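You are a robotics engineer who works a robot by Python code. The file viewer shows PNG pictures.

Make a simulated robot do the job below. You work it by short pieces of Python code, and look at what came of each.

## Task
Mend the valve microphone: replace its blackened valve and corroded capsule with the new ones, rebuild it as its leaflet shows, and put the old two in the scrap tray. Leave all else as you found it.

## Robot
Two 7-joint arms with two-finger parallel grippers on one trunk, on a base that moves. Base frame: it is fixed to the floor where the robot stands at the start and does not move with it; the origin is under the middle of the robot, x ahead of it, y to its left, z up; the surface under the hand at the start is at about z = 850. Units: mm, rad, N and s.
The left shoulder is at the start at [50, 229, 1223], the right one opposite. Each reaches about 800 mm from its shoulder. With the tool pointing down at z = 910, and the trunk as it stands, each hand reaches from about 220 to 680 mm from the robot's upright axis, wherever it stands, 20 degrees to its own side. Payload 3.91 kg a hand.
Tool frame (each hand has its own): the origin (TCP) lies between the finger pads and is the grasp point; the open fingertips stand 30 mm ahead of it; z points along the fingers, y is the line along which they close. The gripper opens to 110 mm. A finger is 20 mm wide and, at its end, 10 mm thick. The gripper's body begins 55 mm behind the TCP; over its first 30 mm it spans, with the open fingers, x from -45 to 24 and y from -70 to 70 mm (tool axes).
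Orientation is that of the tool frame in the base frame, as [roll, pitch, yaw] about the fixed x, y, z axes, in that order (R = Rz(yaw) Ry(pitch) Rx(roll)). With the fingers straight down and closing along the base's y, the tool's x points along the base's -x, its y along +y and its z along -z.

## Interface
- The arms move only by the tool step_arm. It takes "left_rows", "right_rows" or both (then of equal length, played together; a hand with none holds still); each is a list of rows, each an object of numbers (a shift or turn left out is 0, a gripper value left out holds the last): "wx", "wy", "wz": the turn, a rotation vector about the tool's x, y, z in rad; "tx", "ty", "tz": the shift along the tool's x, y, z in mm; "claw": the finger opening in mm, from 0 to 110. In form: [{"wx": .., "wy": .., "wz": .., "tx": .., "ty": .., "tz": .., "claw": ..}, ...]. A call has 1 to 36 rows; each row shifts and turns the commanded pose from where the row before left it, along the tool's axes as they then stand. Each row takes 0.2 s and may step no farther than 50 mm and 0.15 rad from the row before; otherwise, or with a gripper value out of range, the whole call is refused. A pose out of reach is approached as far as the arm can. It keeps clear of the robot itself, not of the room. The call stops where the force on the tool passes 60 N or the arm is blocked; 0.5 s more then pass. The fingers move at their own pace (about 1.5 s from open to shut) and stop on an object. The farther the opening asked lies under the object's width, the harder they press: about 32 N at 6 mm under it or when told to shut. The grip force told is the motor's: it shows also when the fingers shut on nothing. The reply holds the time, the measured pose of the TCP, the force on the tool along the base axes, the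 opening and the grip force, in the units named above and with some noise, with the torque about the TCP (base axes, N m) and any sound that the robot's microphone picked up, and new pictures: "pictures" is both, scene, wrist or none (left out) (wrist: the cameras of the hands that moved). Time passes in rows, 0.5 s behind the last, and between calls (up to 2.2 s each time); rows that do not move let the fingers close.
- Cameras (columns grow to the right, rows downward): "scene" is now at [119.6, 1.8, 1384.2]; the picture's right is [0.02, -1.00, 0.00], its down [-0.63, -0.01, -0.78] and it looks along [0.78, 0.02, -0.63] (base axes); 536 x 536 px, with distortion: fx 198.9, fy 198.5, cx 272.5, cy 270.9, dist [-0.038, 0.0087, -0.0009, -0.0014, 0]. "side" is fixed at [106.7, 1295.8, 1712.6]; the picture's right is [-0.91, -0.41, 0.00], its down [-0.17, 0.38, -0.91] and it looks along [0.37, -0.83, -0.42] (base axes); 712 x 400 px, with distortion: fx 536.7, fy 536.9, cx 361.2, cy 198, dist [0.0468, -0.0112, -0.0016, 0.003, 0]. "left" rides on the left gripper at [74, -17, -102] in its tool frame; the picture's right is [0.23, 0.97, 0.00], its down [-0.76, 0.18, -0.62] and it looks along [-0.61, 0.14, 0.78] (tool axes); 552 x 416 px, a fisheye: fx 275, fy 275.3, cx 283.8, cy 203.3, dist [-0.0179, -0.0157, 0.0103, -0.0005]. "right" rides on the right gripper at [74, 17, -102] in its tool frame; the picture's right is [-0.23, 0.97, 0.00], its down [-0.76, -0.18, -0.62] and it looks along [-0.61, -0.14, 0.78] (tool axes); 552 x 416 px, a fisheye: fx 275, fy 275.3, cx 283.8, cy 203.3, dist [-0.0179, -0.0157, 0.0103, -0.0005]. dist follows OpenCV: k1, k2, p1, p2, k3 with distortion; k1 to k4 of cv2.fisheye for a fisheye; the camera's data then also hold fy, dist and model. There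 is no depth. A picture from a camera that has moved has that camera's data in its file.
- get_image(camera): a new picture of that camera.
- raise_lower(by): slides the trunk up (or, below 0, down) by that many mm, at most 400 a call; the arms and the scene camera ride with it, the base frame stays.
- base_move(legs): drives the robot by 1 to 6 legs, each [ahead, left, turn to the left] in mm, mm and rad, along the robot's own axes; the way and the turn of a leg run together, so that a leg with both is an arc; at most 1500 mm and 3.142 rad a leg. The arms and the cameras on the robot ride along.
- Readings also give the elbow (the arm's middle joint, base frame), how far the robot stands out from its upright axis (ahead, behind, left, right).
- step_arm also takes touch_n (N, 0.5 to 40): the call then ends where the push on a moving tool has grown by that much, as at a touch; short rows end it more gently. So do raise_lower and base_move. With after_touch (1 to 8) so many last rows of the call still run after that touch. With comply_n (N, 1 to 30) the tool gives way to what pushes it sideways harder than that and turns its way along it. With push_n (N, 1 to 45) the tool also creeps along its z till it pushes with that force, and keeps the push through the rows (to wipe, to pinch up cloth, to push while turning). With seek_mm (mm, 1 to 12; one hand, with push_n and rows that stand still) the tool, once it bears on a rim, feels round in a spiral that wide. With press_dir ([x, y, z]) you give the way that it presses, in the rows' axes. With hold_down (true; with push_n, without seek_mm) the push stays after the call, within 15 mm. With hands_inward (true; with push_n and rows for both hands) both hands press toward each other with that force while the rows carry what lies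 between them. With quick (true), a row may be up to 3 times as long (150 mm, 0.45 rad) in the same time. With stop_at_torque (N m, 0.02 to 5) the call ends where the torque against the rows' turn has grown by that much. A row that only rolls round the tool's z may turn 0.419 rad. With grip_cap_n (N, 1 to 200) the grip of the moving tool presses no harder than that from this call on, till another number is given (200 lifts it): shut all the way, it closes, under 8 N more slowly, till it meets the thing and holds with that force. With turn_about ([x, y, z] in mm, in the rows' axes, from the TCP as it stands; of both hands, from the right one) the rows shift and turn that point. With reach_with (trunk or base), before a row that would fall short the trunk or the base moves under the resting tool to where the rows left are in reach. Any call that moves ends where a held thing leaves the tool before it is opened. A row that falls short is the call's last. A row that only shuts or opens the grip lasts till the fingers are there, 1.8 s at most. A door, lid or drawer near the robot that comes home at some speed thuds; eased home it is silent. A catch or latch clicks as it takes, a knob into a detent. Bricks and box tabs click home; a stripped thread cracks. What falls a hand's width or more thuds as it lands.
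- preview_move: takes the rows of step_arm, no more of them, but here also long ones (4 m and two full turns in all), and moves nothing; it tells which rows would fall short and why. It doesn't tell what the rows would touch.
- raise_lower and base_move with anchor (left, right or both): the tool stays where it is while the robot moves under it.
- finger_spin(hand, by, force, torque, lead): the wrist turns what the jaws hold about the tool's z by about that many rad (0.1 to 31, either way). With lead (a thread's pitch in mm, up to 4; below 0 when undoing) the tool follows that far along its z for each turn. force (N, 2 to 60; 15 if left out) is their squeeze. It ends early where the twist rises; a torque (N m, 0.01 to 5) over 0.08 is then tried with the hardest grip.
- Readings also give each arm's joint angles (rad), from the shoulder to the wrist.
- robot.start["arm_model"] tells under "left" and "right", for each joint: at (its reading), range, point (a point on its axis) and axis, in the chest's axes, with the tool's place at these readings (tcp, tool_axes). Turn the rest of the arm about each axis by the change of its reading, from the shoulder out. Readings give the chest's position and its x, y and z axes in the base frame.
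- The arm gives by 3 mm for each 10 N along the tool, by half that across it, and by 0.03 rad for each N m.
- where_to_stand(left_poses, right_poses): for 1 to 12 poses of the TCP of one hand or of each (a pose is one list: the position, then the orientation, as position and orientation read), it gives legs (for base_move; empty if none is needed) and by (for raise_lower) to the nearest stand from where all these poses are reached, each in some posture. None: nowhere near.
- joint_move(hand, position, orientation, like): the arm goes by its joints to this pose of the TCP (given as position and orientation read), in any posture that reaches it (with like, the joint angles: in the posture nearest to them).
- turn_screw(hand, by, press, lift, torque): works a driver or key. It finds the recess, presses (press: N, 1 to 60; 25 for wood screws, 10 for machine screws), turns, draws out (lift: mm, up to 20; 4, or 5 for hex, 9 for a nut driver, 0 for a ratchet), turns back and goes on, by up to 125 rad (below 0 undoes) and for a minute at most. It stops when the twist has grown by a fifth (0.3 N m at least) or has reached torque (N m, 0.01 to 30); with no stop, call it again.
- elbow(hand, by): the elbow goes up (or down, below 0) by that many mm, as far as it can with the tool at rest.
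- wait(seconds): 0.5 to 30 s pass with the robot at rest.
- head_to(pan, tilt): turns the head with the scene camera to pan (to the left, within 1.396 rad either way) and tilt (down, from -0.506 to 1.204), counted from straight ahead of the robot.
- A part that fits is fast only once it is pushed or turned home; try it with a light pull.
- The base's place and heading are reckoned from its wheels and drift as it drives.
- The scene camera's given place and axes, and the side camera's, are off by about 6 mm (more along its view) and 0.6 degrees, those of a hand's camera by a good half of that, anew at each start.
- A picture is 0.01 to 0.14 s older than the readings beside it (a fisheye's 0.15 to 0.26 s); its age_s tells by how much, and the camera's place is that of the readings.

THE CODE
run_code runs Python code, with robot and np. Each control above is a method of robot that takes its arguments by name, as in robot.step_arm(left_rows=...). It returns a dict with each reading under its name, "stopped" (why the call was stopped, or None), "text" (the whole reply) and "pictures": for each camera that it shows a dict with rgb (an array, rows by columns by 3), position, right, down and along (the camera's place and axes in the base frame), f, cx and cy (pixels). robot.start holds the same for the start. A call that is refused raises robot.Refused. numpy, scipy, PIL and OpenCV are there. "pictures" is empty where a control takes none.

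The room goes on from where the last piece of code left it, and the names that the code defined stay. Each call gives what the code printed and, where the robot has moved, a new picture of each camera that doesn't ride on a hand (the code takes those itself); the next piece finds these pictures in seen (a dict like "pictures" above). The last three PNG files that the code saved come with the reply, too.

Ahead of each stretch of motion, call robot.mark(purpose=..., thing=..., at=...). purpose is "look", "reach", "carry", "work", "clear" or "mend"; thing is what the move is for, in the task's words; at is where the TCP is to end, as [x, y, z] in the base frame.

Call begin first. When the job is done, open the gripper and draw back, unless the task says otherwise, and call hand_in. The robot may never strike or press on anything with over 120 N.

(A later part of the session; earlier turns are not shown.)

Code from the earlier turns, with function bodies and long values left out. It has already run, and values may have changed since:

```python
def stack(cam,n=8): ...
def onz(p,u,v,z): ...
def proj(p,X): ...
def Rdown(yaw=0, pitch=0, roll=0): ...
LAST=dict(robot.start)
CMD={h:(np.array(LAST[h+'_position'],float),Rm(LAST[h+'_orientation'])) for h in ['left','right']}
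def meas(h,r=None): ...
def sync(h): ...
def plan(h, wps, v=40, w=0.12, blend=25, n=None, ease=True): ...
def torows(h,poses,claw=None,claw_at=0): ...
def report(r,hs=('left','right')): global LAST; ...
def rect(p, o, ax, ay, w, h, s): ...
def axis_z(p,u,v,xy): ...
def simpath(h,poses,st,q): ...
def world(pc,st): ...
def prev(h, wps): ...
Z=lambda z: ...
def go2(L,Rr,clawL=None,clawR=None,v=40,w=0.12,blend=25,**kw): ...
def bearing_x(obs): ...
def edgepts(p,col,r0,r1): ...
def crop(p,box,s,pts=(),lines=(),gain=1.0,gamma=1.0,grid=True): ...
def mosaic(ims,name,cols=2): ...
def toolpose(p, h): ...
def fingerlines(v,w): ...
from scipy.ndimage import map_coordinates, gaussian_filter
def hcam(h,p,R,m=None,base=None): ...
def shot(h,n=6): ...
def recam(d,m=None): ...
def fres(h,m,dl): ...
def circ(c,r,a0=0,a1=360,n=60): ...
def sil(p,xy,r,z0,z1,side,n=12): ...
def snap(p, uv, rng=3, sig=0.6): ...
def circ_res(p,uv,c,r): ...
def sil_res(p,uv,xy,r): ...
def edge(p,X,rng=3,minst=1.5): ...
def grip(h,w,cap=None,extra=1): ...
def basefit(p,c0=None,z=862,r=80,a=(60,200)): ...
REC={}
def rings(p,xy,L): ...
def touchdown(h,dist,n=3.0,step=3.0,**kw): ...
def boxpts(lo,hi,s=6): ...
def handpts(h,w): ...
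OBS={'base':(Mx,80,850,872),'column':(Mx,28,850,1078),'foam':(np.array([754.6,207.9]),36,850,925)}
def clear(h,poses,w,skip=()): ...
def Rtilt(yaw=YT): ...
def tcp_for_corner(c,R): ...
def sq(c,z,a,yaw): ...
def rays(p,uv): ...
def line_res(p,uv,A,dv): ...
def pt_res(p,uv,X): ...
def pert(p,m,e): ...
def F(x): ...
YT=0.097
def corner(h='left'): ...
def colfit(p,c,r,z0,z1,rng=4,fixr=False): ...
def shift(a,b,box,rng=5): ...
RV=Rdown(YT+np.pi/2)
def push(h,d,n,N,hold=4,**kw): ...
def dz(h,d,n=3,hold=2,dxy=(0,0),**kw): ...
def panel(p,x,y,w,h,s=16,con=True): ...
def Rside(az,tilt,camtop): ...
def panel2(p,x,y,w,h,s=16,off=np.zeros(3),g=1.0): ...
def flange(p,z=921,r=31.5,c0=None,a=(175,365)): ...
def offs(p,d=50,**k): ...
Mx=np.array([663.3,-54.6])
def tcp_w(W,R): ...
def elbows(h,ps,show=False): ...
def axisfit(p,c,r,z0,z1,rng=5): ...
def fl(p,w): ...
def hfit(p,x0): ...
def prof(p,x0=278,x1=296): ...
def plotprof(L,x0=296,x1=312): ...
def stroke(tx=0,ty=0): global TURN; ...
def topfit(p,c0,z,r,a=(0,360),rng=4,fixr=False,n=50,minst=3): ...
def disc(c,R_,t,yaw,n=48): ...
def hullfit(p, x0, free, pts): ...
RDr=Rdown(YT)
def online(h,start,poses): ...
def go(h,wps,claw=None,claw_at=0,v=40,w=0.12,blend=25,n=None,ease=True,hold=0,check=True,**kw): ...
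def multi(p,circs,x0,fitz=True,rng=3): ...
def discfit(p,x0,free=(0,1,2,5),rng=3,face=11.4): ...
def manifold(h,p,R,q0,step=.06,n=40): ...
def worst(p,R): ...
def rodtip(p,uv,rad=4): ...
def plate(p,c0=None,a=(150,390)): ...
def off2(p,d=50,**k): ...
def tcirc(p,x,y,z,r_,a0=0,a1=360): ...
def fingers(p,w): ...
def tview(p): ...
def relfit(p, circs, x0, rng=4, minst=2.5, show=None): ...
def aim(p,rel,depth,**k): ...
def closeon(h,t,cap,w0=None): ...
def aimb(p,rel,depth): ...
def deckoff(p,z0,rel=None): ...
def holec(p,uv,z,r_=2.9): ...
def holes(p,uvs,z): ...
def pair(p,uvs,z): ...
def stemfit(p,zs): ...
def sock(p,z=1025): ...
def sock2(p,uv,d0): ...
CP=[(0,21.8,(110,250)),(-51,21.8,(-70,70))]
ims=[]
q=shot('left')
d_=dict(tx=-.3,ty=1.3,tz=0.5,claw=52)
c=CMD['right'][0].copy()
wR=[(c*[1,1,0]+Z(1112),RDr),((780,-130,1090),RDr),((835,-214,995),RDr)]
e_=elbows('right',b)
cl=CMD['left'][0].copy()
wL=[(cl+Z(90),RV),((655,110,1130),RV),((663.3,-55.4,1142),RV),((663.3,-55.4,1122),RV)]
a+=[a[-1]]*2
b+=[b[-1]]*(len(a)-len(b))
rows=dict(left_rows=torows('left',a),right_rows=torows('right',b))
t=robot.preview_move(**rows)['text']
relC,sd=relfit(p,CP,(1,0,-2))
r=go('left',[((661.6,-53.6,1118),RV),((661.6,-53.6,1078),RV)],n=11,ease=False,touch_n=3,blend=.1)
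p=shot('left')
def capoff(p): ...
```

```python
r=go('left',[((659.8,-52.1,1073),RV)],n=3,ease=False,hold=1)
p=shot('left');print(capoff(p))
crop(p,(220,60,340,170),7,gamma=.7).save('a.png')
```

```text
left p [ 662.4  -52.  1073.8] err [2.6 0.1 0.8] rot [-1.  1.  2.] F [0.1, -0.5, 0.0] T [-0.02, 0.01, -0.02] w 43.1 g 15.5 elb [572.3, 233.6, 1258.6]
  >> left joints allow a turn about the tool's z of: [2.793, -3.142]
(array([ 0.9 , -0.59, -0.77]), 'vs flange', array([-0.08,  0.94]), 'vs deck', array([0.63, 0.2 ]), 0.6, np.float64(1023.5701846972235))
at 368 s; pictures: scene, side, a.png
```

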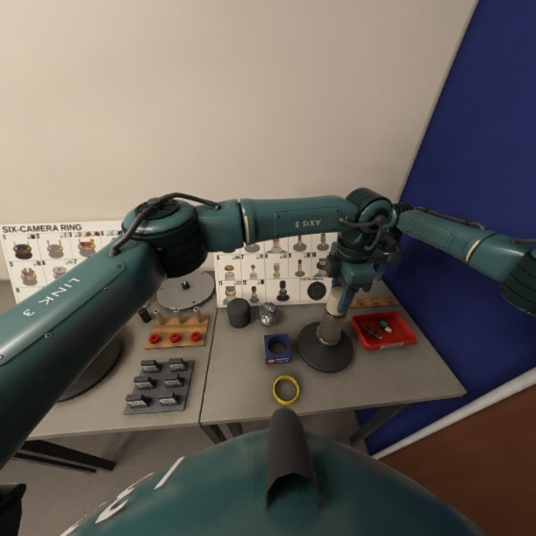

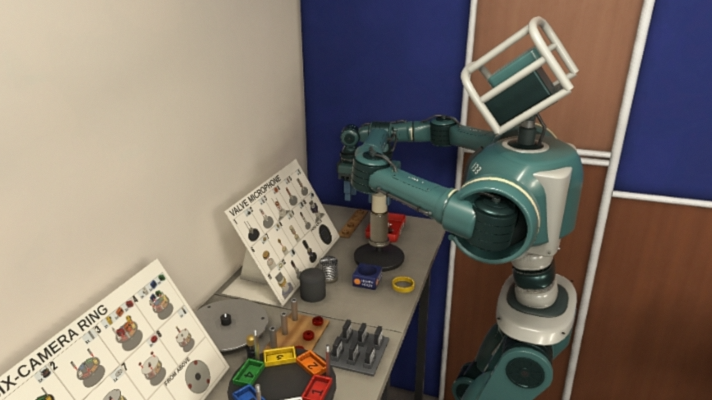

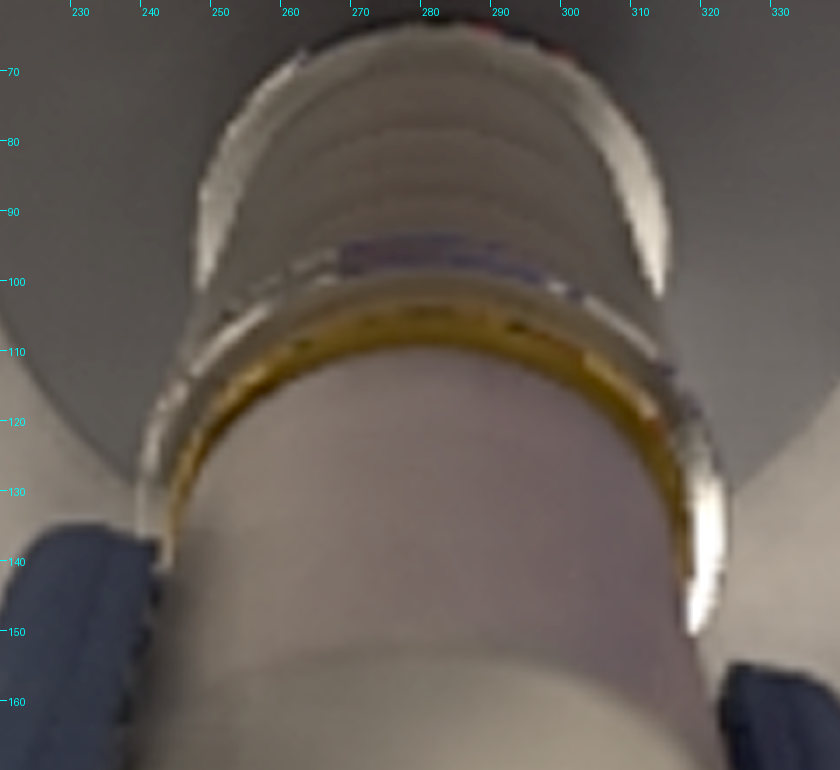

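```python
r=go('left',[((659.6,-52.4,1066),RV)],n=5,ease=False,touch_n=2.5)
p=shot('left');print(capoff(p))
mosaic([crop(p,(220,60,340,170),7,gamma=.7),crop(REC['cap']['img'],(220,60,340,170),7,gamma=.7)],'a.png')
print(REC['grille'].keys(),REC['grille']['tab'])
mosaic([crop(REC['grille'][k],(190,50,370,250),4,gamma=.7) for k in ('img','timg','oimg') if k in REC['grille']],'b.png',cols=3)
```

```text
STOPPED: stopped in row 2 (left hand): the force on the tool changed by as much as was asked; the commanded pose now lies on the row's line, as far along as the tool got
left p [ 662.5  -52.1 1073.6] err [2.7 0.  0.6] rot [-1. -1.  2.] F [0.5, -0.8, 0.7] T [0.02, 0.0, -0.03] w 43.1 g 15.5 elb [572.3, 233.6, 1258.6]
  >> left joints allow a turn about the tool's z of: [2.793, -3.142] | stopped in row 2 (left hand): the force on the tool changed by as much as was asked; the commanded pose now lies on the row's line, as far along as the tool got
(array([ 0.86, -0.55, -0.75]), 'vs flange', array([-0.17,  0.88]), 'vs deck', array([ 0.9 , -0.07]), 0.54, np.float64(1023.3467691074819))
dict_keys(['mic', 'img', 'w', 'above', 'tab', 'timg', 'oimg']) (array([754.2, 113.1, 903. ]), array([[ 0.1 , -1.  , -0.01],
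       [-1.  , -0.1 ,  0.  ],
       [-0.  ,  0.01, -1.  ]]))
at 369 s; pictures: scene, side, a.png
```

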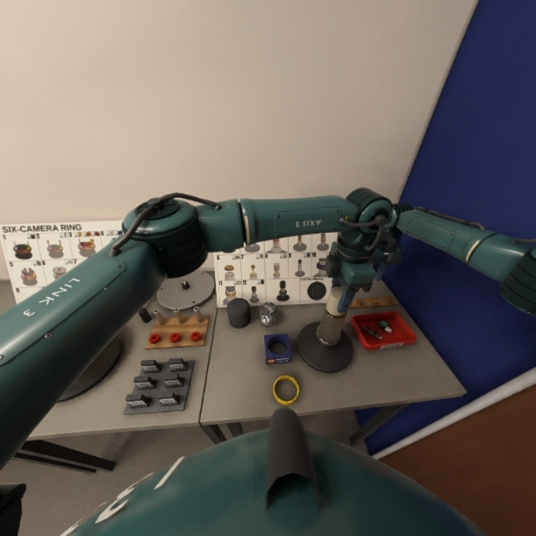

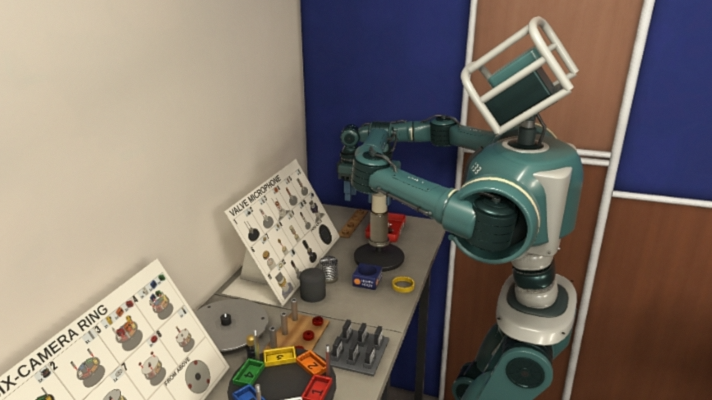

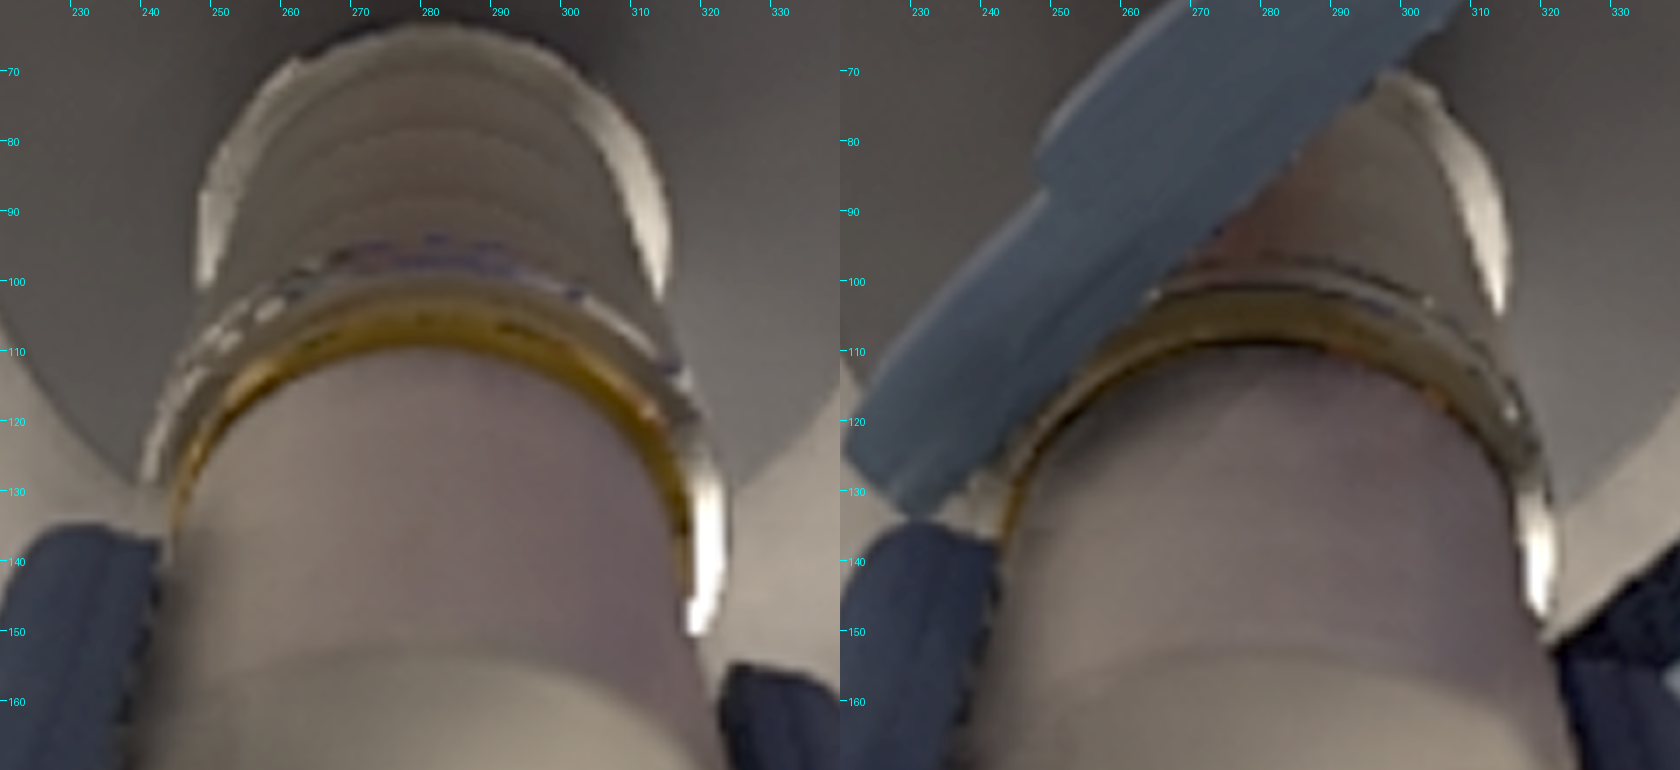

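```python
robot.mark(purpose='clear',thing='inner cap',at=[662,-52,1120])
grip('left',60,extra=0)
REC['cap']['done']=shot('left');del OBS['cap'];OBS['column']=(np.array(Mx),27,850,1074)
CMD['left']=(CMD['left'][0]+[2.0,0,0],RV);c=CMD['left'][0].copy()
wL=[(c*[1,1,0]+Z(1122),RV),((745,85,1085),RV),((754.2,113,990),RV),((754.2,113,903),RV)]
a=plan('left',wL,v=[22,42,42,20],blend=16);print(clear('left',a[3:],66,skip=('grille',)))
robot.mark(purpose='reach',thing='grille',at=[754.2,113,903])
r=go('left',wL,v=[22,42,42,20],blend=16,claw=66,claw_at=3,hold=1)
p=shot('left')
mosaic([crop(q,(200,70,360,250),4,gamma=.7) for q in (REC['grille']['img'],REC['grille']['timg'],REC['grille']['oimg'],p)],'a.png',cols=2)
```

```text
left p [ 662.5  -52.1 1073.6] err [2.7 0.  0.6] rot [-1. -1.  2.] F [-0.5, 0.1, -1.0] T [-0.02, 0.0, 0.03] w 60.1 g 0.0 elb [572.3, 233.6, 1258.6]
  >> left joints allow a turn about the tool's z of: [2.793, -3.142]
{('fing', 'table'): 23.0, ('fing', 'column'): 11.0, ('fing', 'flag'): 17.4}
left p [752.9 112.  903.6] err [-1.3 -1.   0.6] rot [-3. -1.  2.] F [0.6, -0.2, -0.4] T [0.02, 0.04, 0.0] w 66.3 g 0.1 elb [579.1, 345.7, 1169.0]
  >> left joints allow a turn about the tool's z of: [2.443, -3.491]
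at 373 s; pictures: scene, side, a.png
```

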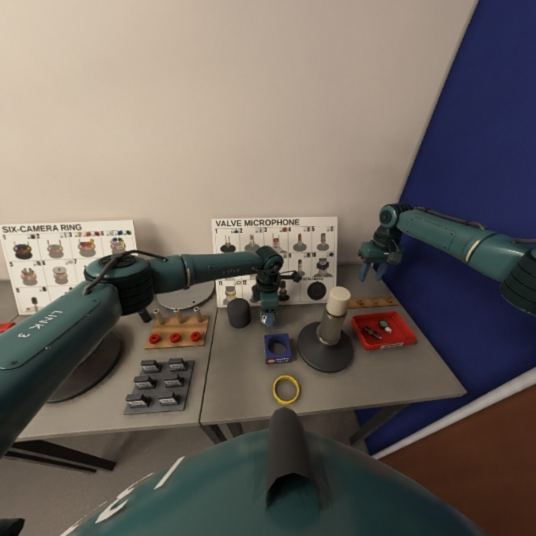

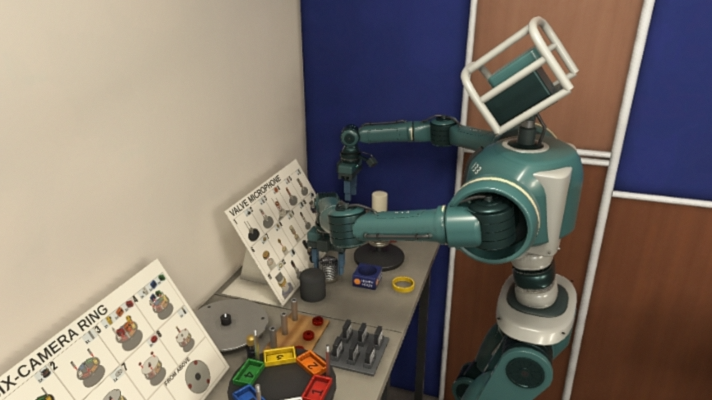

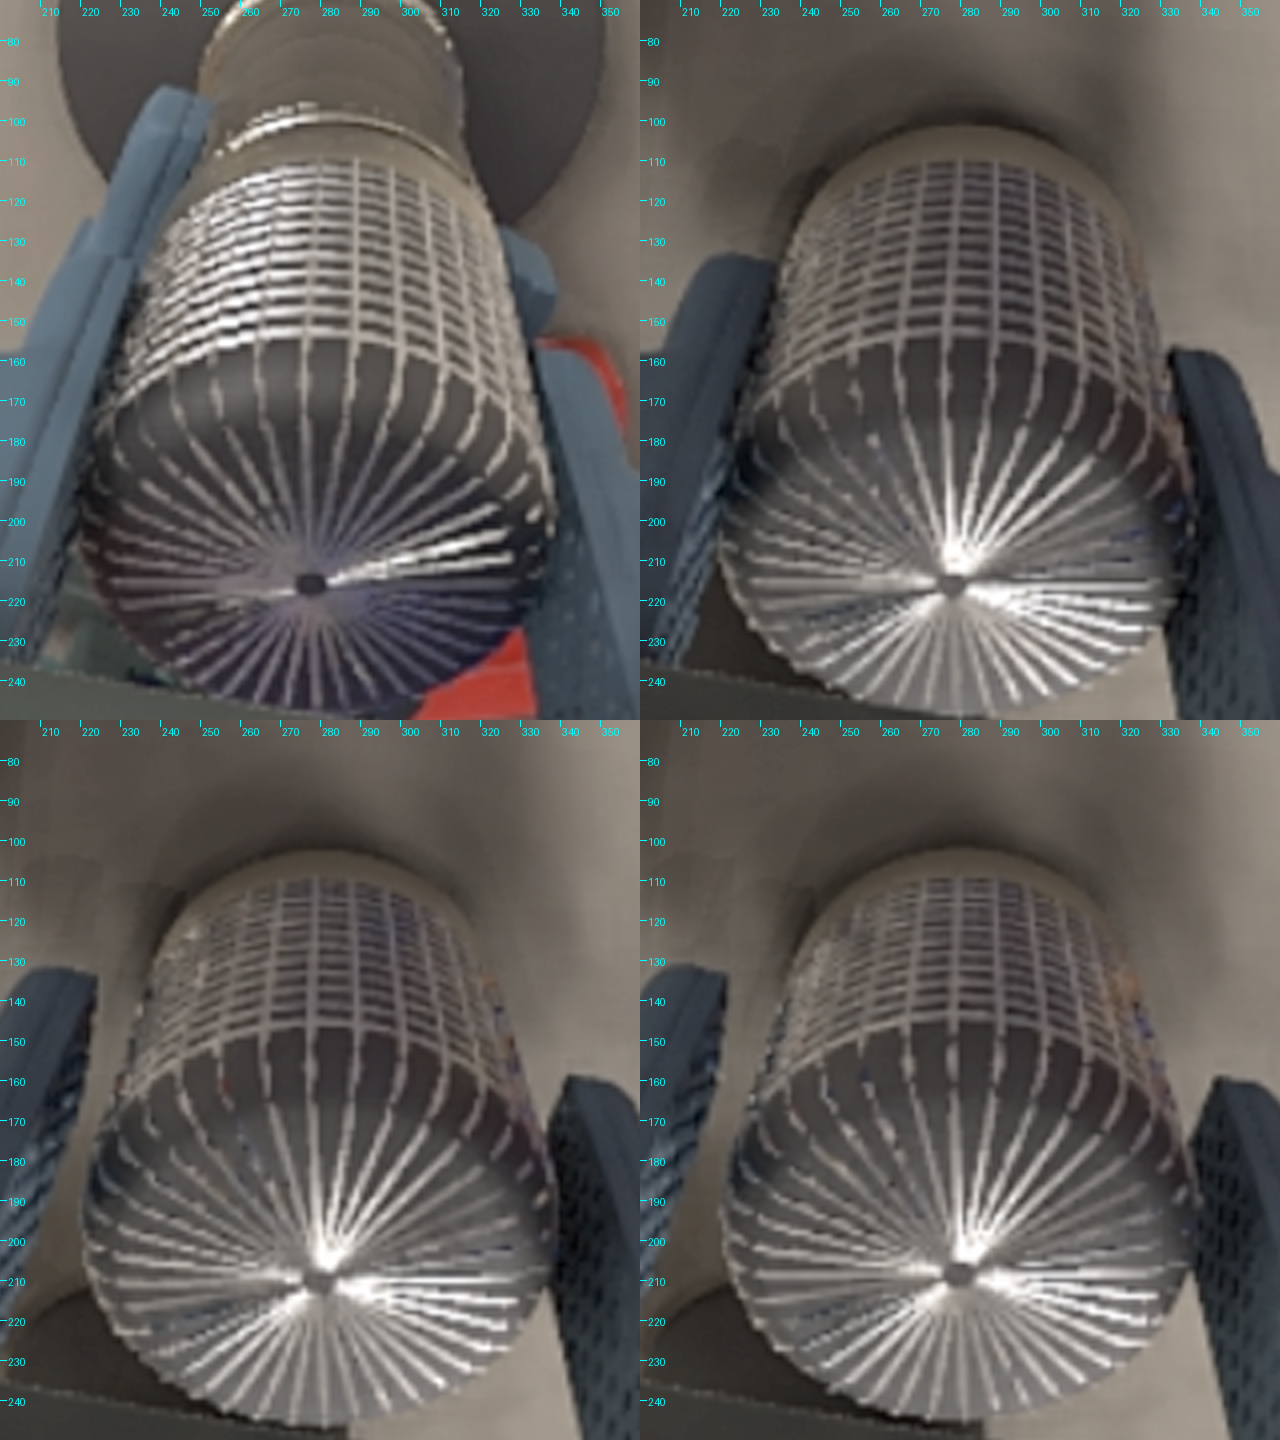

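```python
def hub(p,uv,rad=4.5):
    g=p['rgb'].astype(float).sum(2);best=None
    for du in np.arange(-4,4.01,.25):
        for dv in np.arange(-4,4.01,.25):
            t=np.linspace(0,2*np.pi,24,endpoint=False);u,v=uv[0]+du,uv[1]+dv
            o=map_coordinates(g,[v+4.2*np.sin(t),u+5.2*np.cos(t)],order=1);i=map_coordinates(g,[v+1.5*np.sin(t),u+2*np.cos(t)],order=1)
            s_=o.mean()-i.mean()
            if best is None or s_>best[0]: best=(s_,u,v)
    return best[1:]
q=tview(p);hb=hub(p,(279.7,208.7));print(hb)
for d in (50,52,54,56):
    x,sd,e=topfit(q,(0,0),-d,27,a=(-72,72),rng=3,minst=1.5);x2,sd2,e=topfit(q,(0,0),-d,27,a=(-72,72),rng=3,fixr=True,minst=1.5)
    print(d,'free r',x.round(2),sd,'fixed',x2[:2].round(2),sd2,'hub',onz(q,*hb,-d+64).round(2),'sil',colfit(q,x2[:2],27,-45,-10)[:2])
GT=p
```

```text
(np.float64(279.95), np.float64(208.45))
50 free r [-0.09  0.13 27.52] 0.35 fixed [0.53 0.25] 0.36 hub [ 2.12  0.41 14.  ] sil (np.float64(0.2309502480624399), np.float64(-0.8563090610880728))
52 free r [-1.08 -0.08 27.89] 0.35 fixed [-0.08  0.19] 0.44 hub [ 0.48  0.06 12.  ] sil (np.float64(0.16431636928524895), np.float64(-1.0890225511131817))
54 free r [-2.06 -0.28 28.24] 0.35 fixed [-0.69  0.13] 0.48 hub [-1.16 -0.28 10.  ] sil (np.float64(0.25266159955907774), np.float64(-0.976016848835144))
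56 free r [-3.03 -0.49 28.6 ] 0.36 fixed [-1.28  0.08] 0.53 hub [-2.8  -0.63  8.  ] sil (np.float64(0.7135042962632241), np.float64(-0.8190240325944718))
at 373 s; pictures: none, as the robot has not moved
```

```python
grip('left',0,cap=26)
GH=shot('left');print(hub(GH,(279.7,208.7)))
y0=YT+np.pi/2;RW=Rdown(y0+2.85)
robot.mark(purpose='carry',thing='grille',at=[663.3,-54,1074])
c=CMD['left'][0].copy()
wL=[(c+Z(70),Rdown(y0+.05)),((745,95,1085),Rdown(y0+1.1)),((700,20,1146),Rdown(y0+2.1)),((663.3,-54,1148),RW),((663.3,-54,1134),RW)]
a=plan('left',wL,v=[28,36,36,30,8],w=.135,blend=16);print(len(a),clear('left',a[3:-2],54,skip=('grille',)))
r=go('left',wL,v=[28,36,36,30,8],w=.135,blend=16,hold=2)
p=shot('left');print(hub(p,(279.7,208.7)),LAST['left_joint angles'])
crop(p,(200,30,360,250),5,gamma=.7).save('a.png')
```

```text
left p [753.1 112.1 903.5] err [-1.1 -0.9  0.5] rot [-3. -3.  3.] F [1.0, -0.2, -0.2] T [-0.02, 0.01, 0.01] w 52.8 g 25.3 elb [579.1, 345.7, 1169.0]
  >> left joints allow a turn about the tool's z of: [2.443, -3.491]
(np.float64(279.45), np.float64(208.7))
27 {}
left p [ 663.2  -54.6 1135.9] err [-0.1 -0.6  1.9] rot [-3.  3. -1.] F [-0.5, -0.4, -0.3] T [-0.02, 0.02, -0.03] w 52.8 g 25.0 elb [564.3, 229.1, 1303.4]
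  >> left joints allow a turn about the tool's z of: [5.585, -0.349]
(np.float64(278.95), np.float64(208.45)) [1.827, -0.23, -1.585, 1.052, -1.314, 1.628, 2.663]
at 380 s; pictures: scene, side, a.png
```

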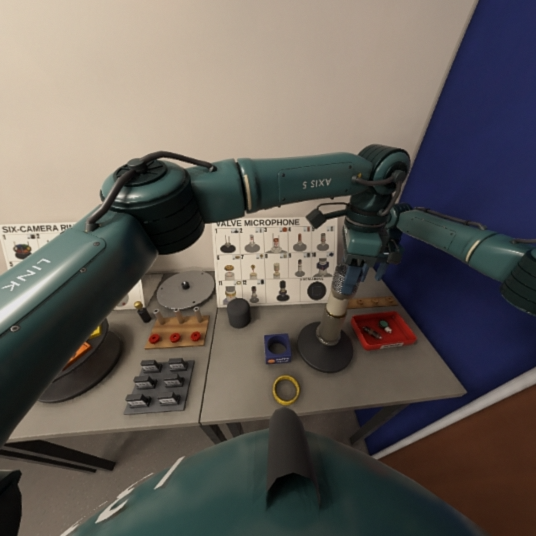

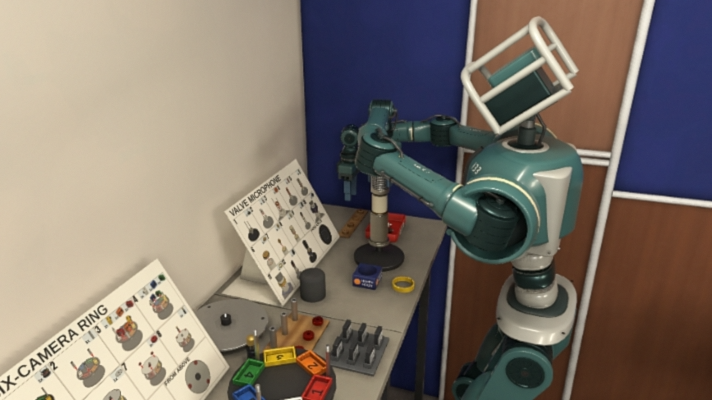

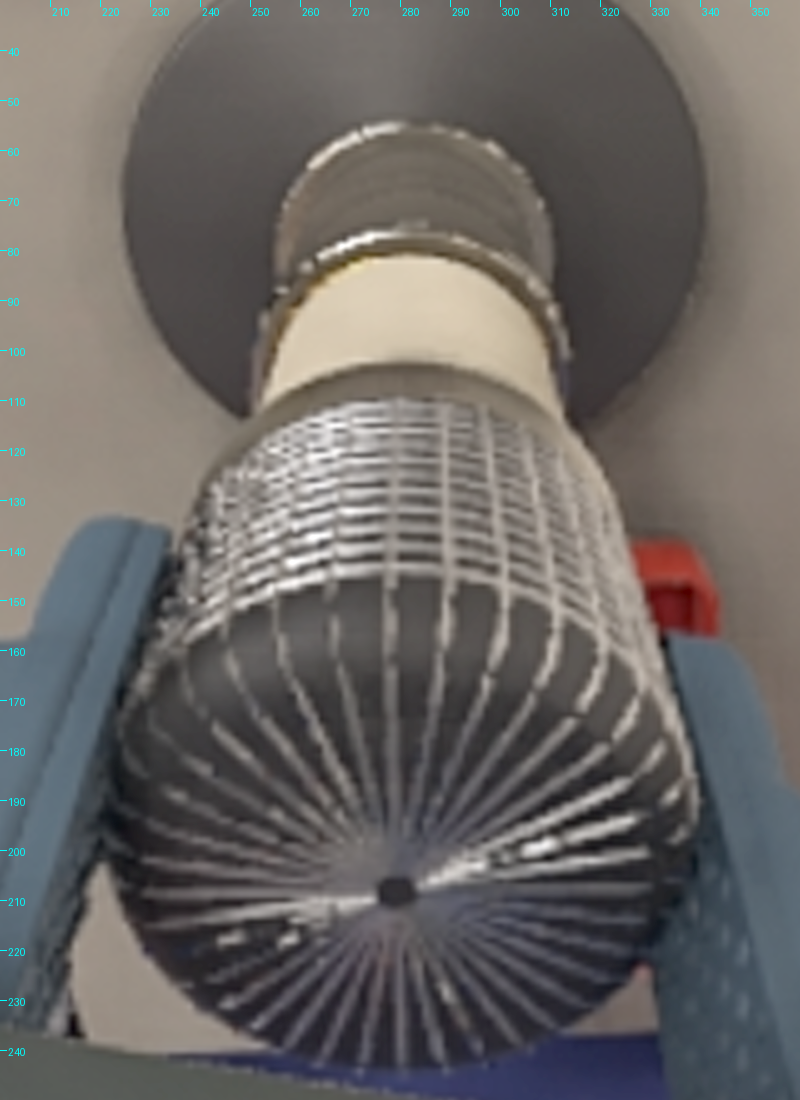

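```python
def near(p,z,r_,half=75,rng=3,c0=None,minst=2):
    d=p['position'][:2]-np.array(Mx);a=np.degrees(np.arctan2(d[1],d[0]))
    x,sd,e=topfit(p,Mx if c0 is None else c0,z,r_,a=(a-half,a+half),rng=rng,fixr=True,n=36,minst=minst);return x[:2],sd
def grel(p):
    x,sd,e=topfit(tview(p),(0,0),-52.8,27,a=(-72,72),rng=3,fixr=True,minst=1.5);return np.array([x[0],-x[1],52.8]),sd
g,sd=grel(p);print('grille foot',g,sd);F_=p['tcp']+p['R']@g;print(F_)
fl,sd=near(p,921,31.5,90);print('flange',fl,sd,F_[:2]-fl)
for nm,z,r_ in (('cap foot',1022,21.8),('boss',1022,23.5),('deck',1017.4,27)):
    c,sd=near(p,z,r_,60,rng=1.5,c0=fl);print(nm,c,sd,F_[:2]-c)
crop(p,(240,45,325,130),10,gamma=.7,lines=[proj(p,circ((*fl,z),r_)) for z,r_ in ((1022,21.8),(1017.4,27),(921,31.5))]).save('a.png')
```

```text
grille foot [-0.11  0.3  52.8 ] 0.39
[ 663.3   -54.94 1083.1 ]
flange [662.66 -52.68] 0.83 [ 0.64 -2.27]
cap foot [662.89 -51.25] 0.23 [ 0.4  -3.69]
boss [662.9  -53.24] 0.28 [ 0.4 -1.7]
deck [662.94 -54.19] 0.85 [ 0.35 -0.75]
at 380 s; pictures: a.png
```

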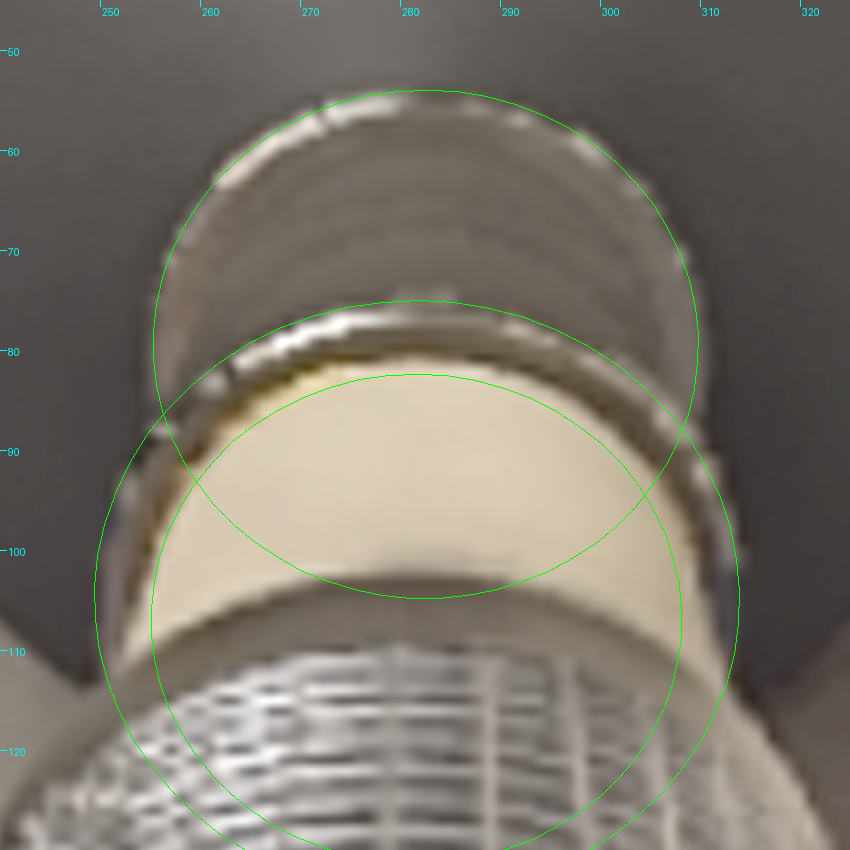

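```python
r=go('left',[((662.9,-52.2,1131),RW)],n=2,ease=False,hold=1)
p=shot('left');F_=p['tcp']+p['R']@g;fl,sd=near(p,921,31.5,90);print('foot',F_,'flange',F_[:2]-fl,'cap',F_[:2]-near(p,1022,21.8,60,rng=2,c0=fl)[0])
```

```text
left p [ 663.3  -53.6 1132.4] err [ 0.4 -1.4  1.4] rot [-3.  3. -1.] F [0.6, -0.3, -0.3] T [0.0, 0.0, 0.0] w 52.8 g 25.2 elb [560.7, 230.0, 1304.2]
  >> left joints allow a turn about the tool's z of: [5.585, -0.349]
foot [ 663.4   -53.94 1079.6 ] flange [ 0.87 -0.99] cap [ 0.63 -2.42]
at 381 s; pictures: scene, side
```

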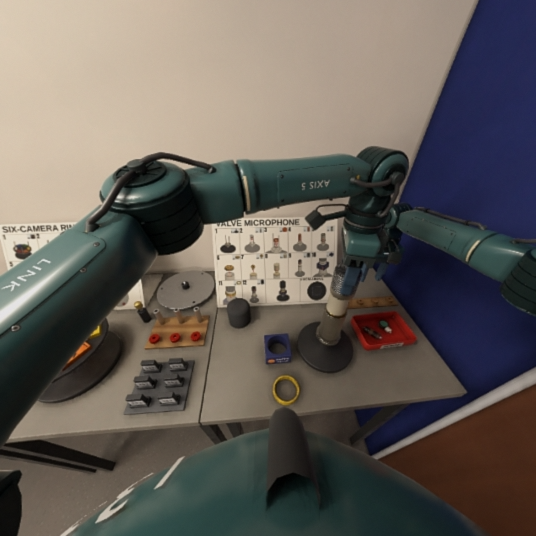

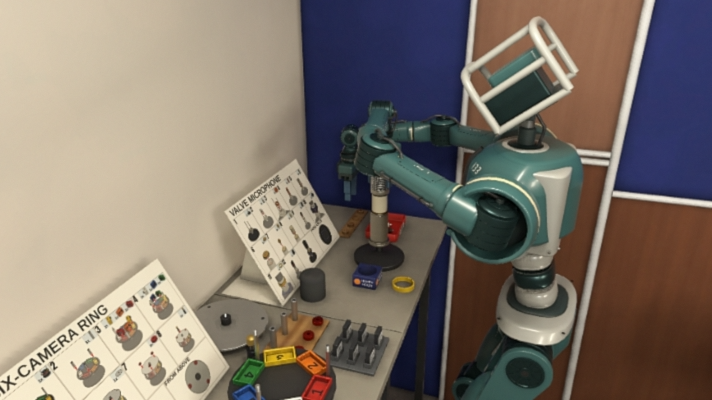

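```python
r=go('left',[((662.3,-51.4,1129.5),RW),((662.3,-51.4,1081),RW)],n=14,ease=False,touch_n=3,blend=.1)
p=shot('left');g2,sd=grel(p);F_=p['tcp']+p['R']@g;fl,sd=near(p,921,31.5,90);print(g2,hub(p,(279.7,208.7)),'foot',F_,'flange',F_[:2]-fl,'deck',F_[:2]-near(p,1017.4,27,60,rng=2,c0=fl)[0])
B_d=stack('side',8)
mosaic([crop(p,(230,55,335,160),8,gamma=.7,lines=[proj(p,circ((*fl,z),r_)) for z,r_ in ((1017.4,27),)]),crop(B_d,(355,185,405,235),16)],'a.png')
```

```text
left p [ 662.5  -51.4 1083.1] err [0.2 0.  2.1] rot [-3.  3. -1.] F [0.4, -0.3, -1.0] T [0.02, 0.02, 0.0] w 52.8 g 24.8 elb [569.9, 234.1, 1277.2]
  >> left joints allow a turn about the tool's z of: [5.585, -0.349]
[ 2.19 -0.96 52.8 ] (np.float64(279.2), np.float64(208.7)) foot [ 662.6   -51.74 1030.3 ] flange [ 0.85 -0.71] deck [0.98 1.29]
at 384 s; pictures: scene, side, a.png
```

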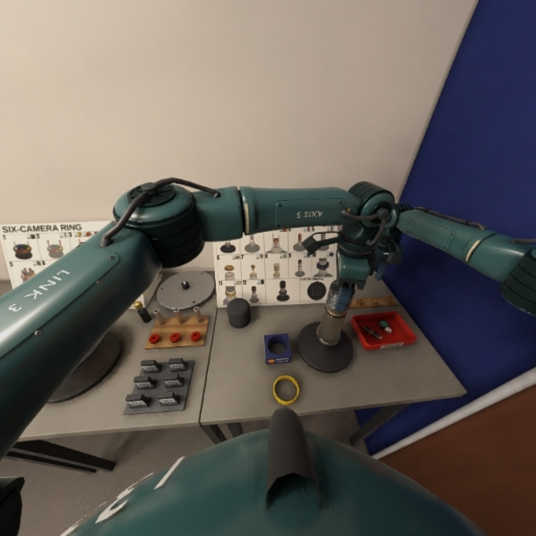

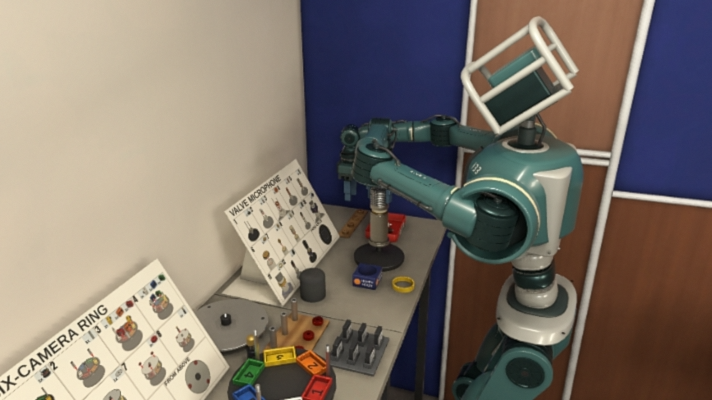

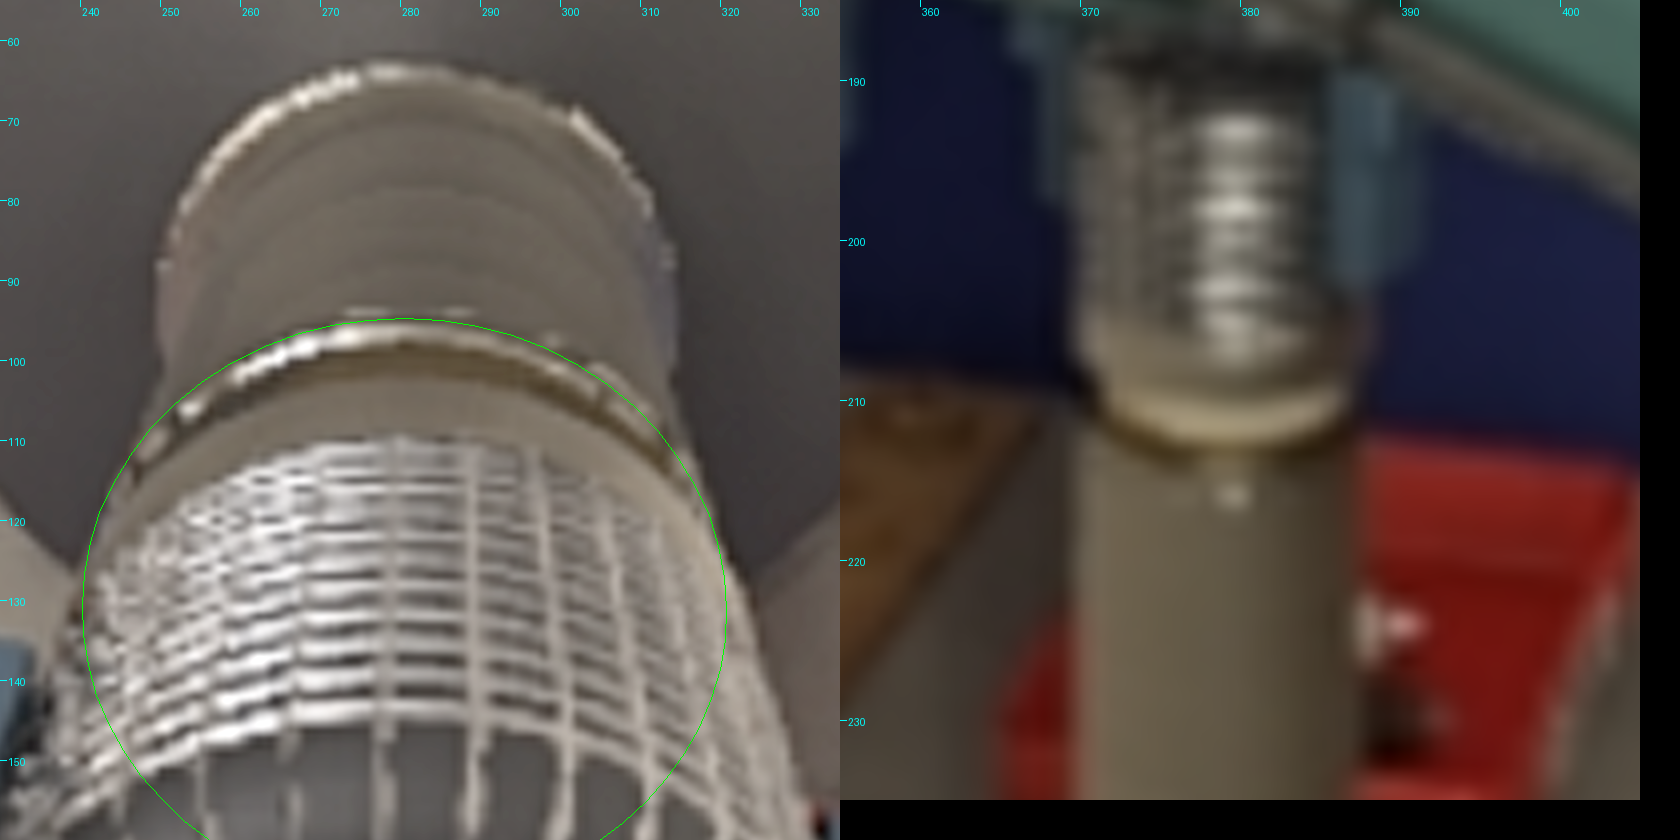

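```python
r=go('left',[((661.6,-51.4,1080),RW),((661.6,-51.4,1066),RW)],n=9,ease=False,touch_n=3,blend=.1)
p=shot('left');F_=p['tcp']+p['R']@g;fl,sd=near(p,921,31.5,90);print(hub(p,(279.7,208.7)),'foot',F_,'flange',F_[:2]-fl)
B_d=stack('side',8)
mosaic([crop(p,(230,55,335,160),8,gamma=.7),crop(B_d,(355,185,405,235),16)],'a.png')
crop(REC['grille']['img'],(230,55,335,160),8,gamma=.7).save('b.png');print(REC['grille']['mic'])
```

```text
STOPPED: stopped in row 9 (left hand): the force on the tool changed by as much as was asked; the commanded pose now lies on the row's line, as far along as the tool got
left p [ 663.4  -52.8 1072.2] err [ 1.8 -1.4  0. ] rot [-1.  3. -1.] F [0.3, -0.4, 0.6] T [0.05, 0.01, -0.03] w 52.8 g 24.8 elb [569.0, 231.8, 1271.9]
  >> left joints allow a turn about the tool's z of: [5.585, -0.349] | stopped in row 9 (left hand): the force on the tool changed by as much as was asked; the commanded pose now lies on the row's line, as far along as the tool got
(np.float64(279.2), np.float64(208.7)) foot [ 663.52  -53.04 1019.4 ] flange [ 0.55 -0.88]
(array([ 663.3,  -53.8, 1074. ]), array([[ 0.23,  0.97,  0.  ],
       [ 0.97, -0.23, -0.  ],
       [-0.  ,  0.  , -1.  ]]))
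at 386 s; pictures: scene, side, a.png, b.png
```

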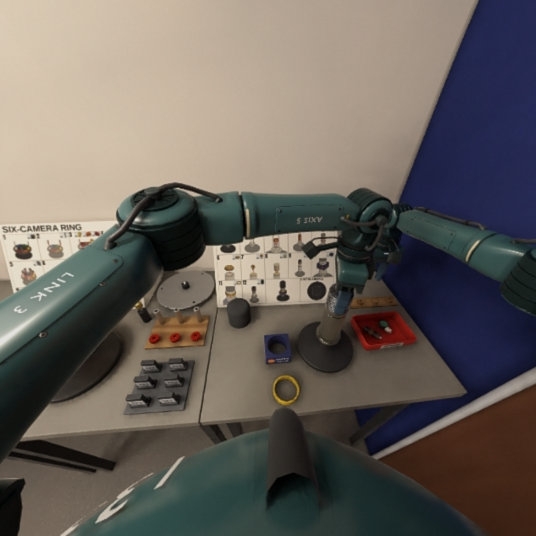

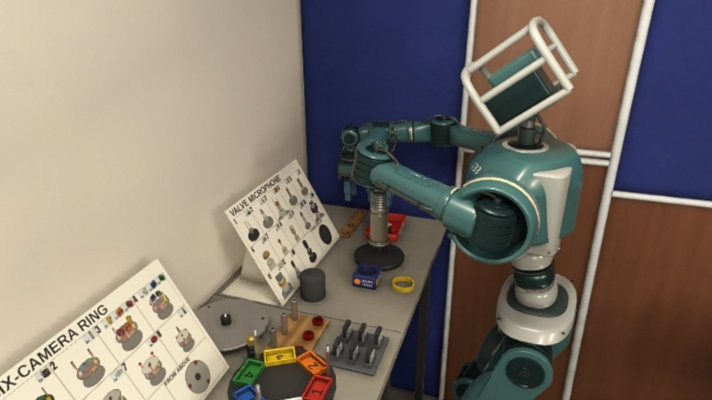

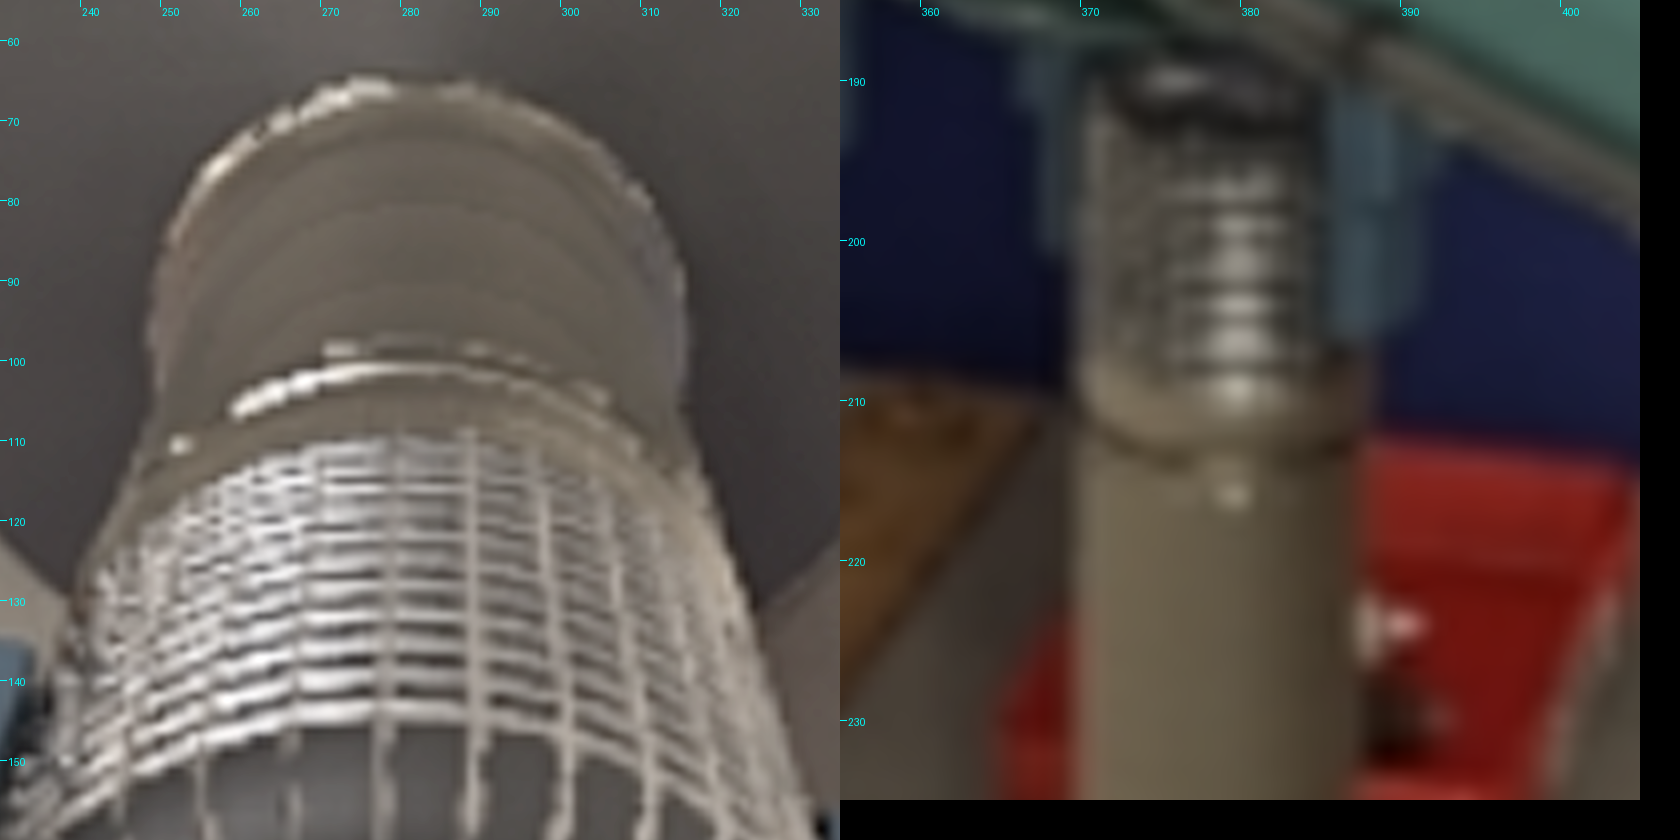

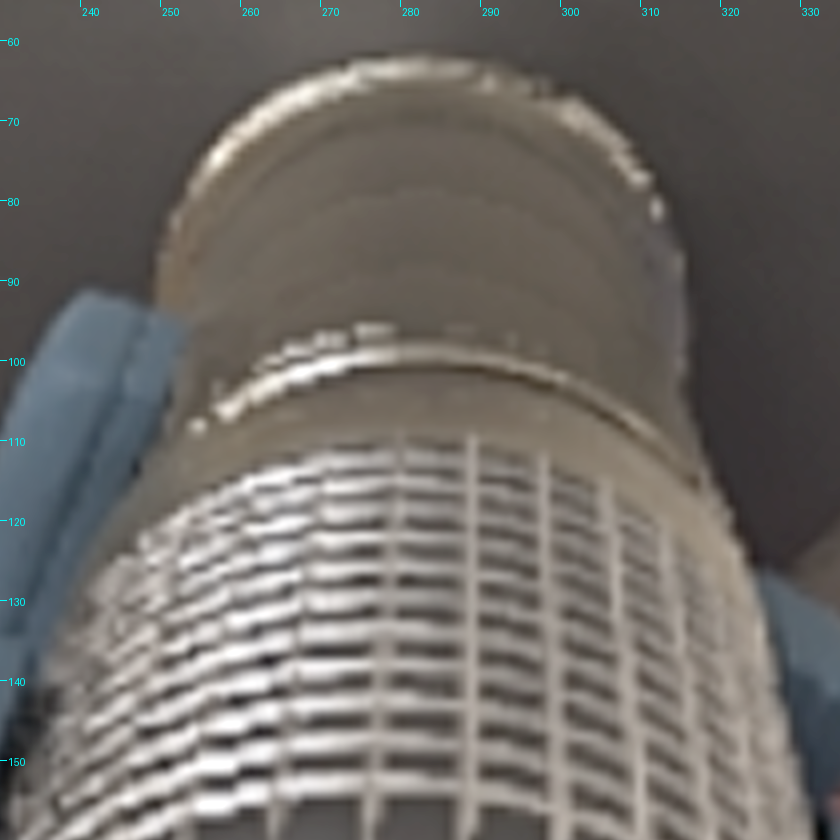

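```python
robot.mark(purpose='work',thing='grille',at=[663.3,-53,1070])
rows=[dict(wz=w_) for w_ in [.12,.2]+[.32]*15+[.22,.1]]
print(sum(r_['wz'] for r_ in rows),robot.preview_move(left_rows=rows)['text'])
r=robot.step_arm(left_rows=rows,push_n=4,stop_at_torque=0.2);report(r,['left'])
p=shot('left');B_d=stack('side',8);print(hub(p,(279.7,208.7)),LAST['left_joint angles'])
mosaic([crop(p,(210,55,350,230),5,gamma=.7),crop(B_d,(355,185,405,235),16)],'a.png')
```

```text
5.44 every row is in reach
left p [ 663.2  -53.1 1071.9] err [ 1.6 -1.7 -0.3] rot [ -1.   1. 851.] F [0.5, -2.6, 1.0] T [0.02, 0.0, 0.06] w 52.8 g 24.5 elb [570.9, 233.4, 1249.9]
  >> left joints allow a turn about the tool's z of: [0.175, -5.76]
(np.float64(279.7), np.float64(208.7)) [1.639, -0.209, -1.541, 1.122, -1.515, 1.611, -2.723]
at 390 s; pictures: scene, side, a.png
```

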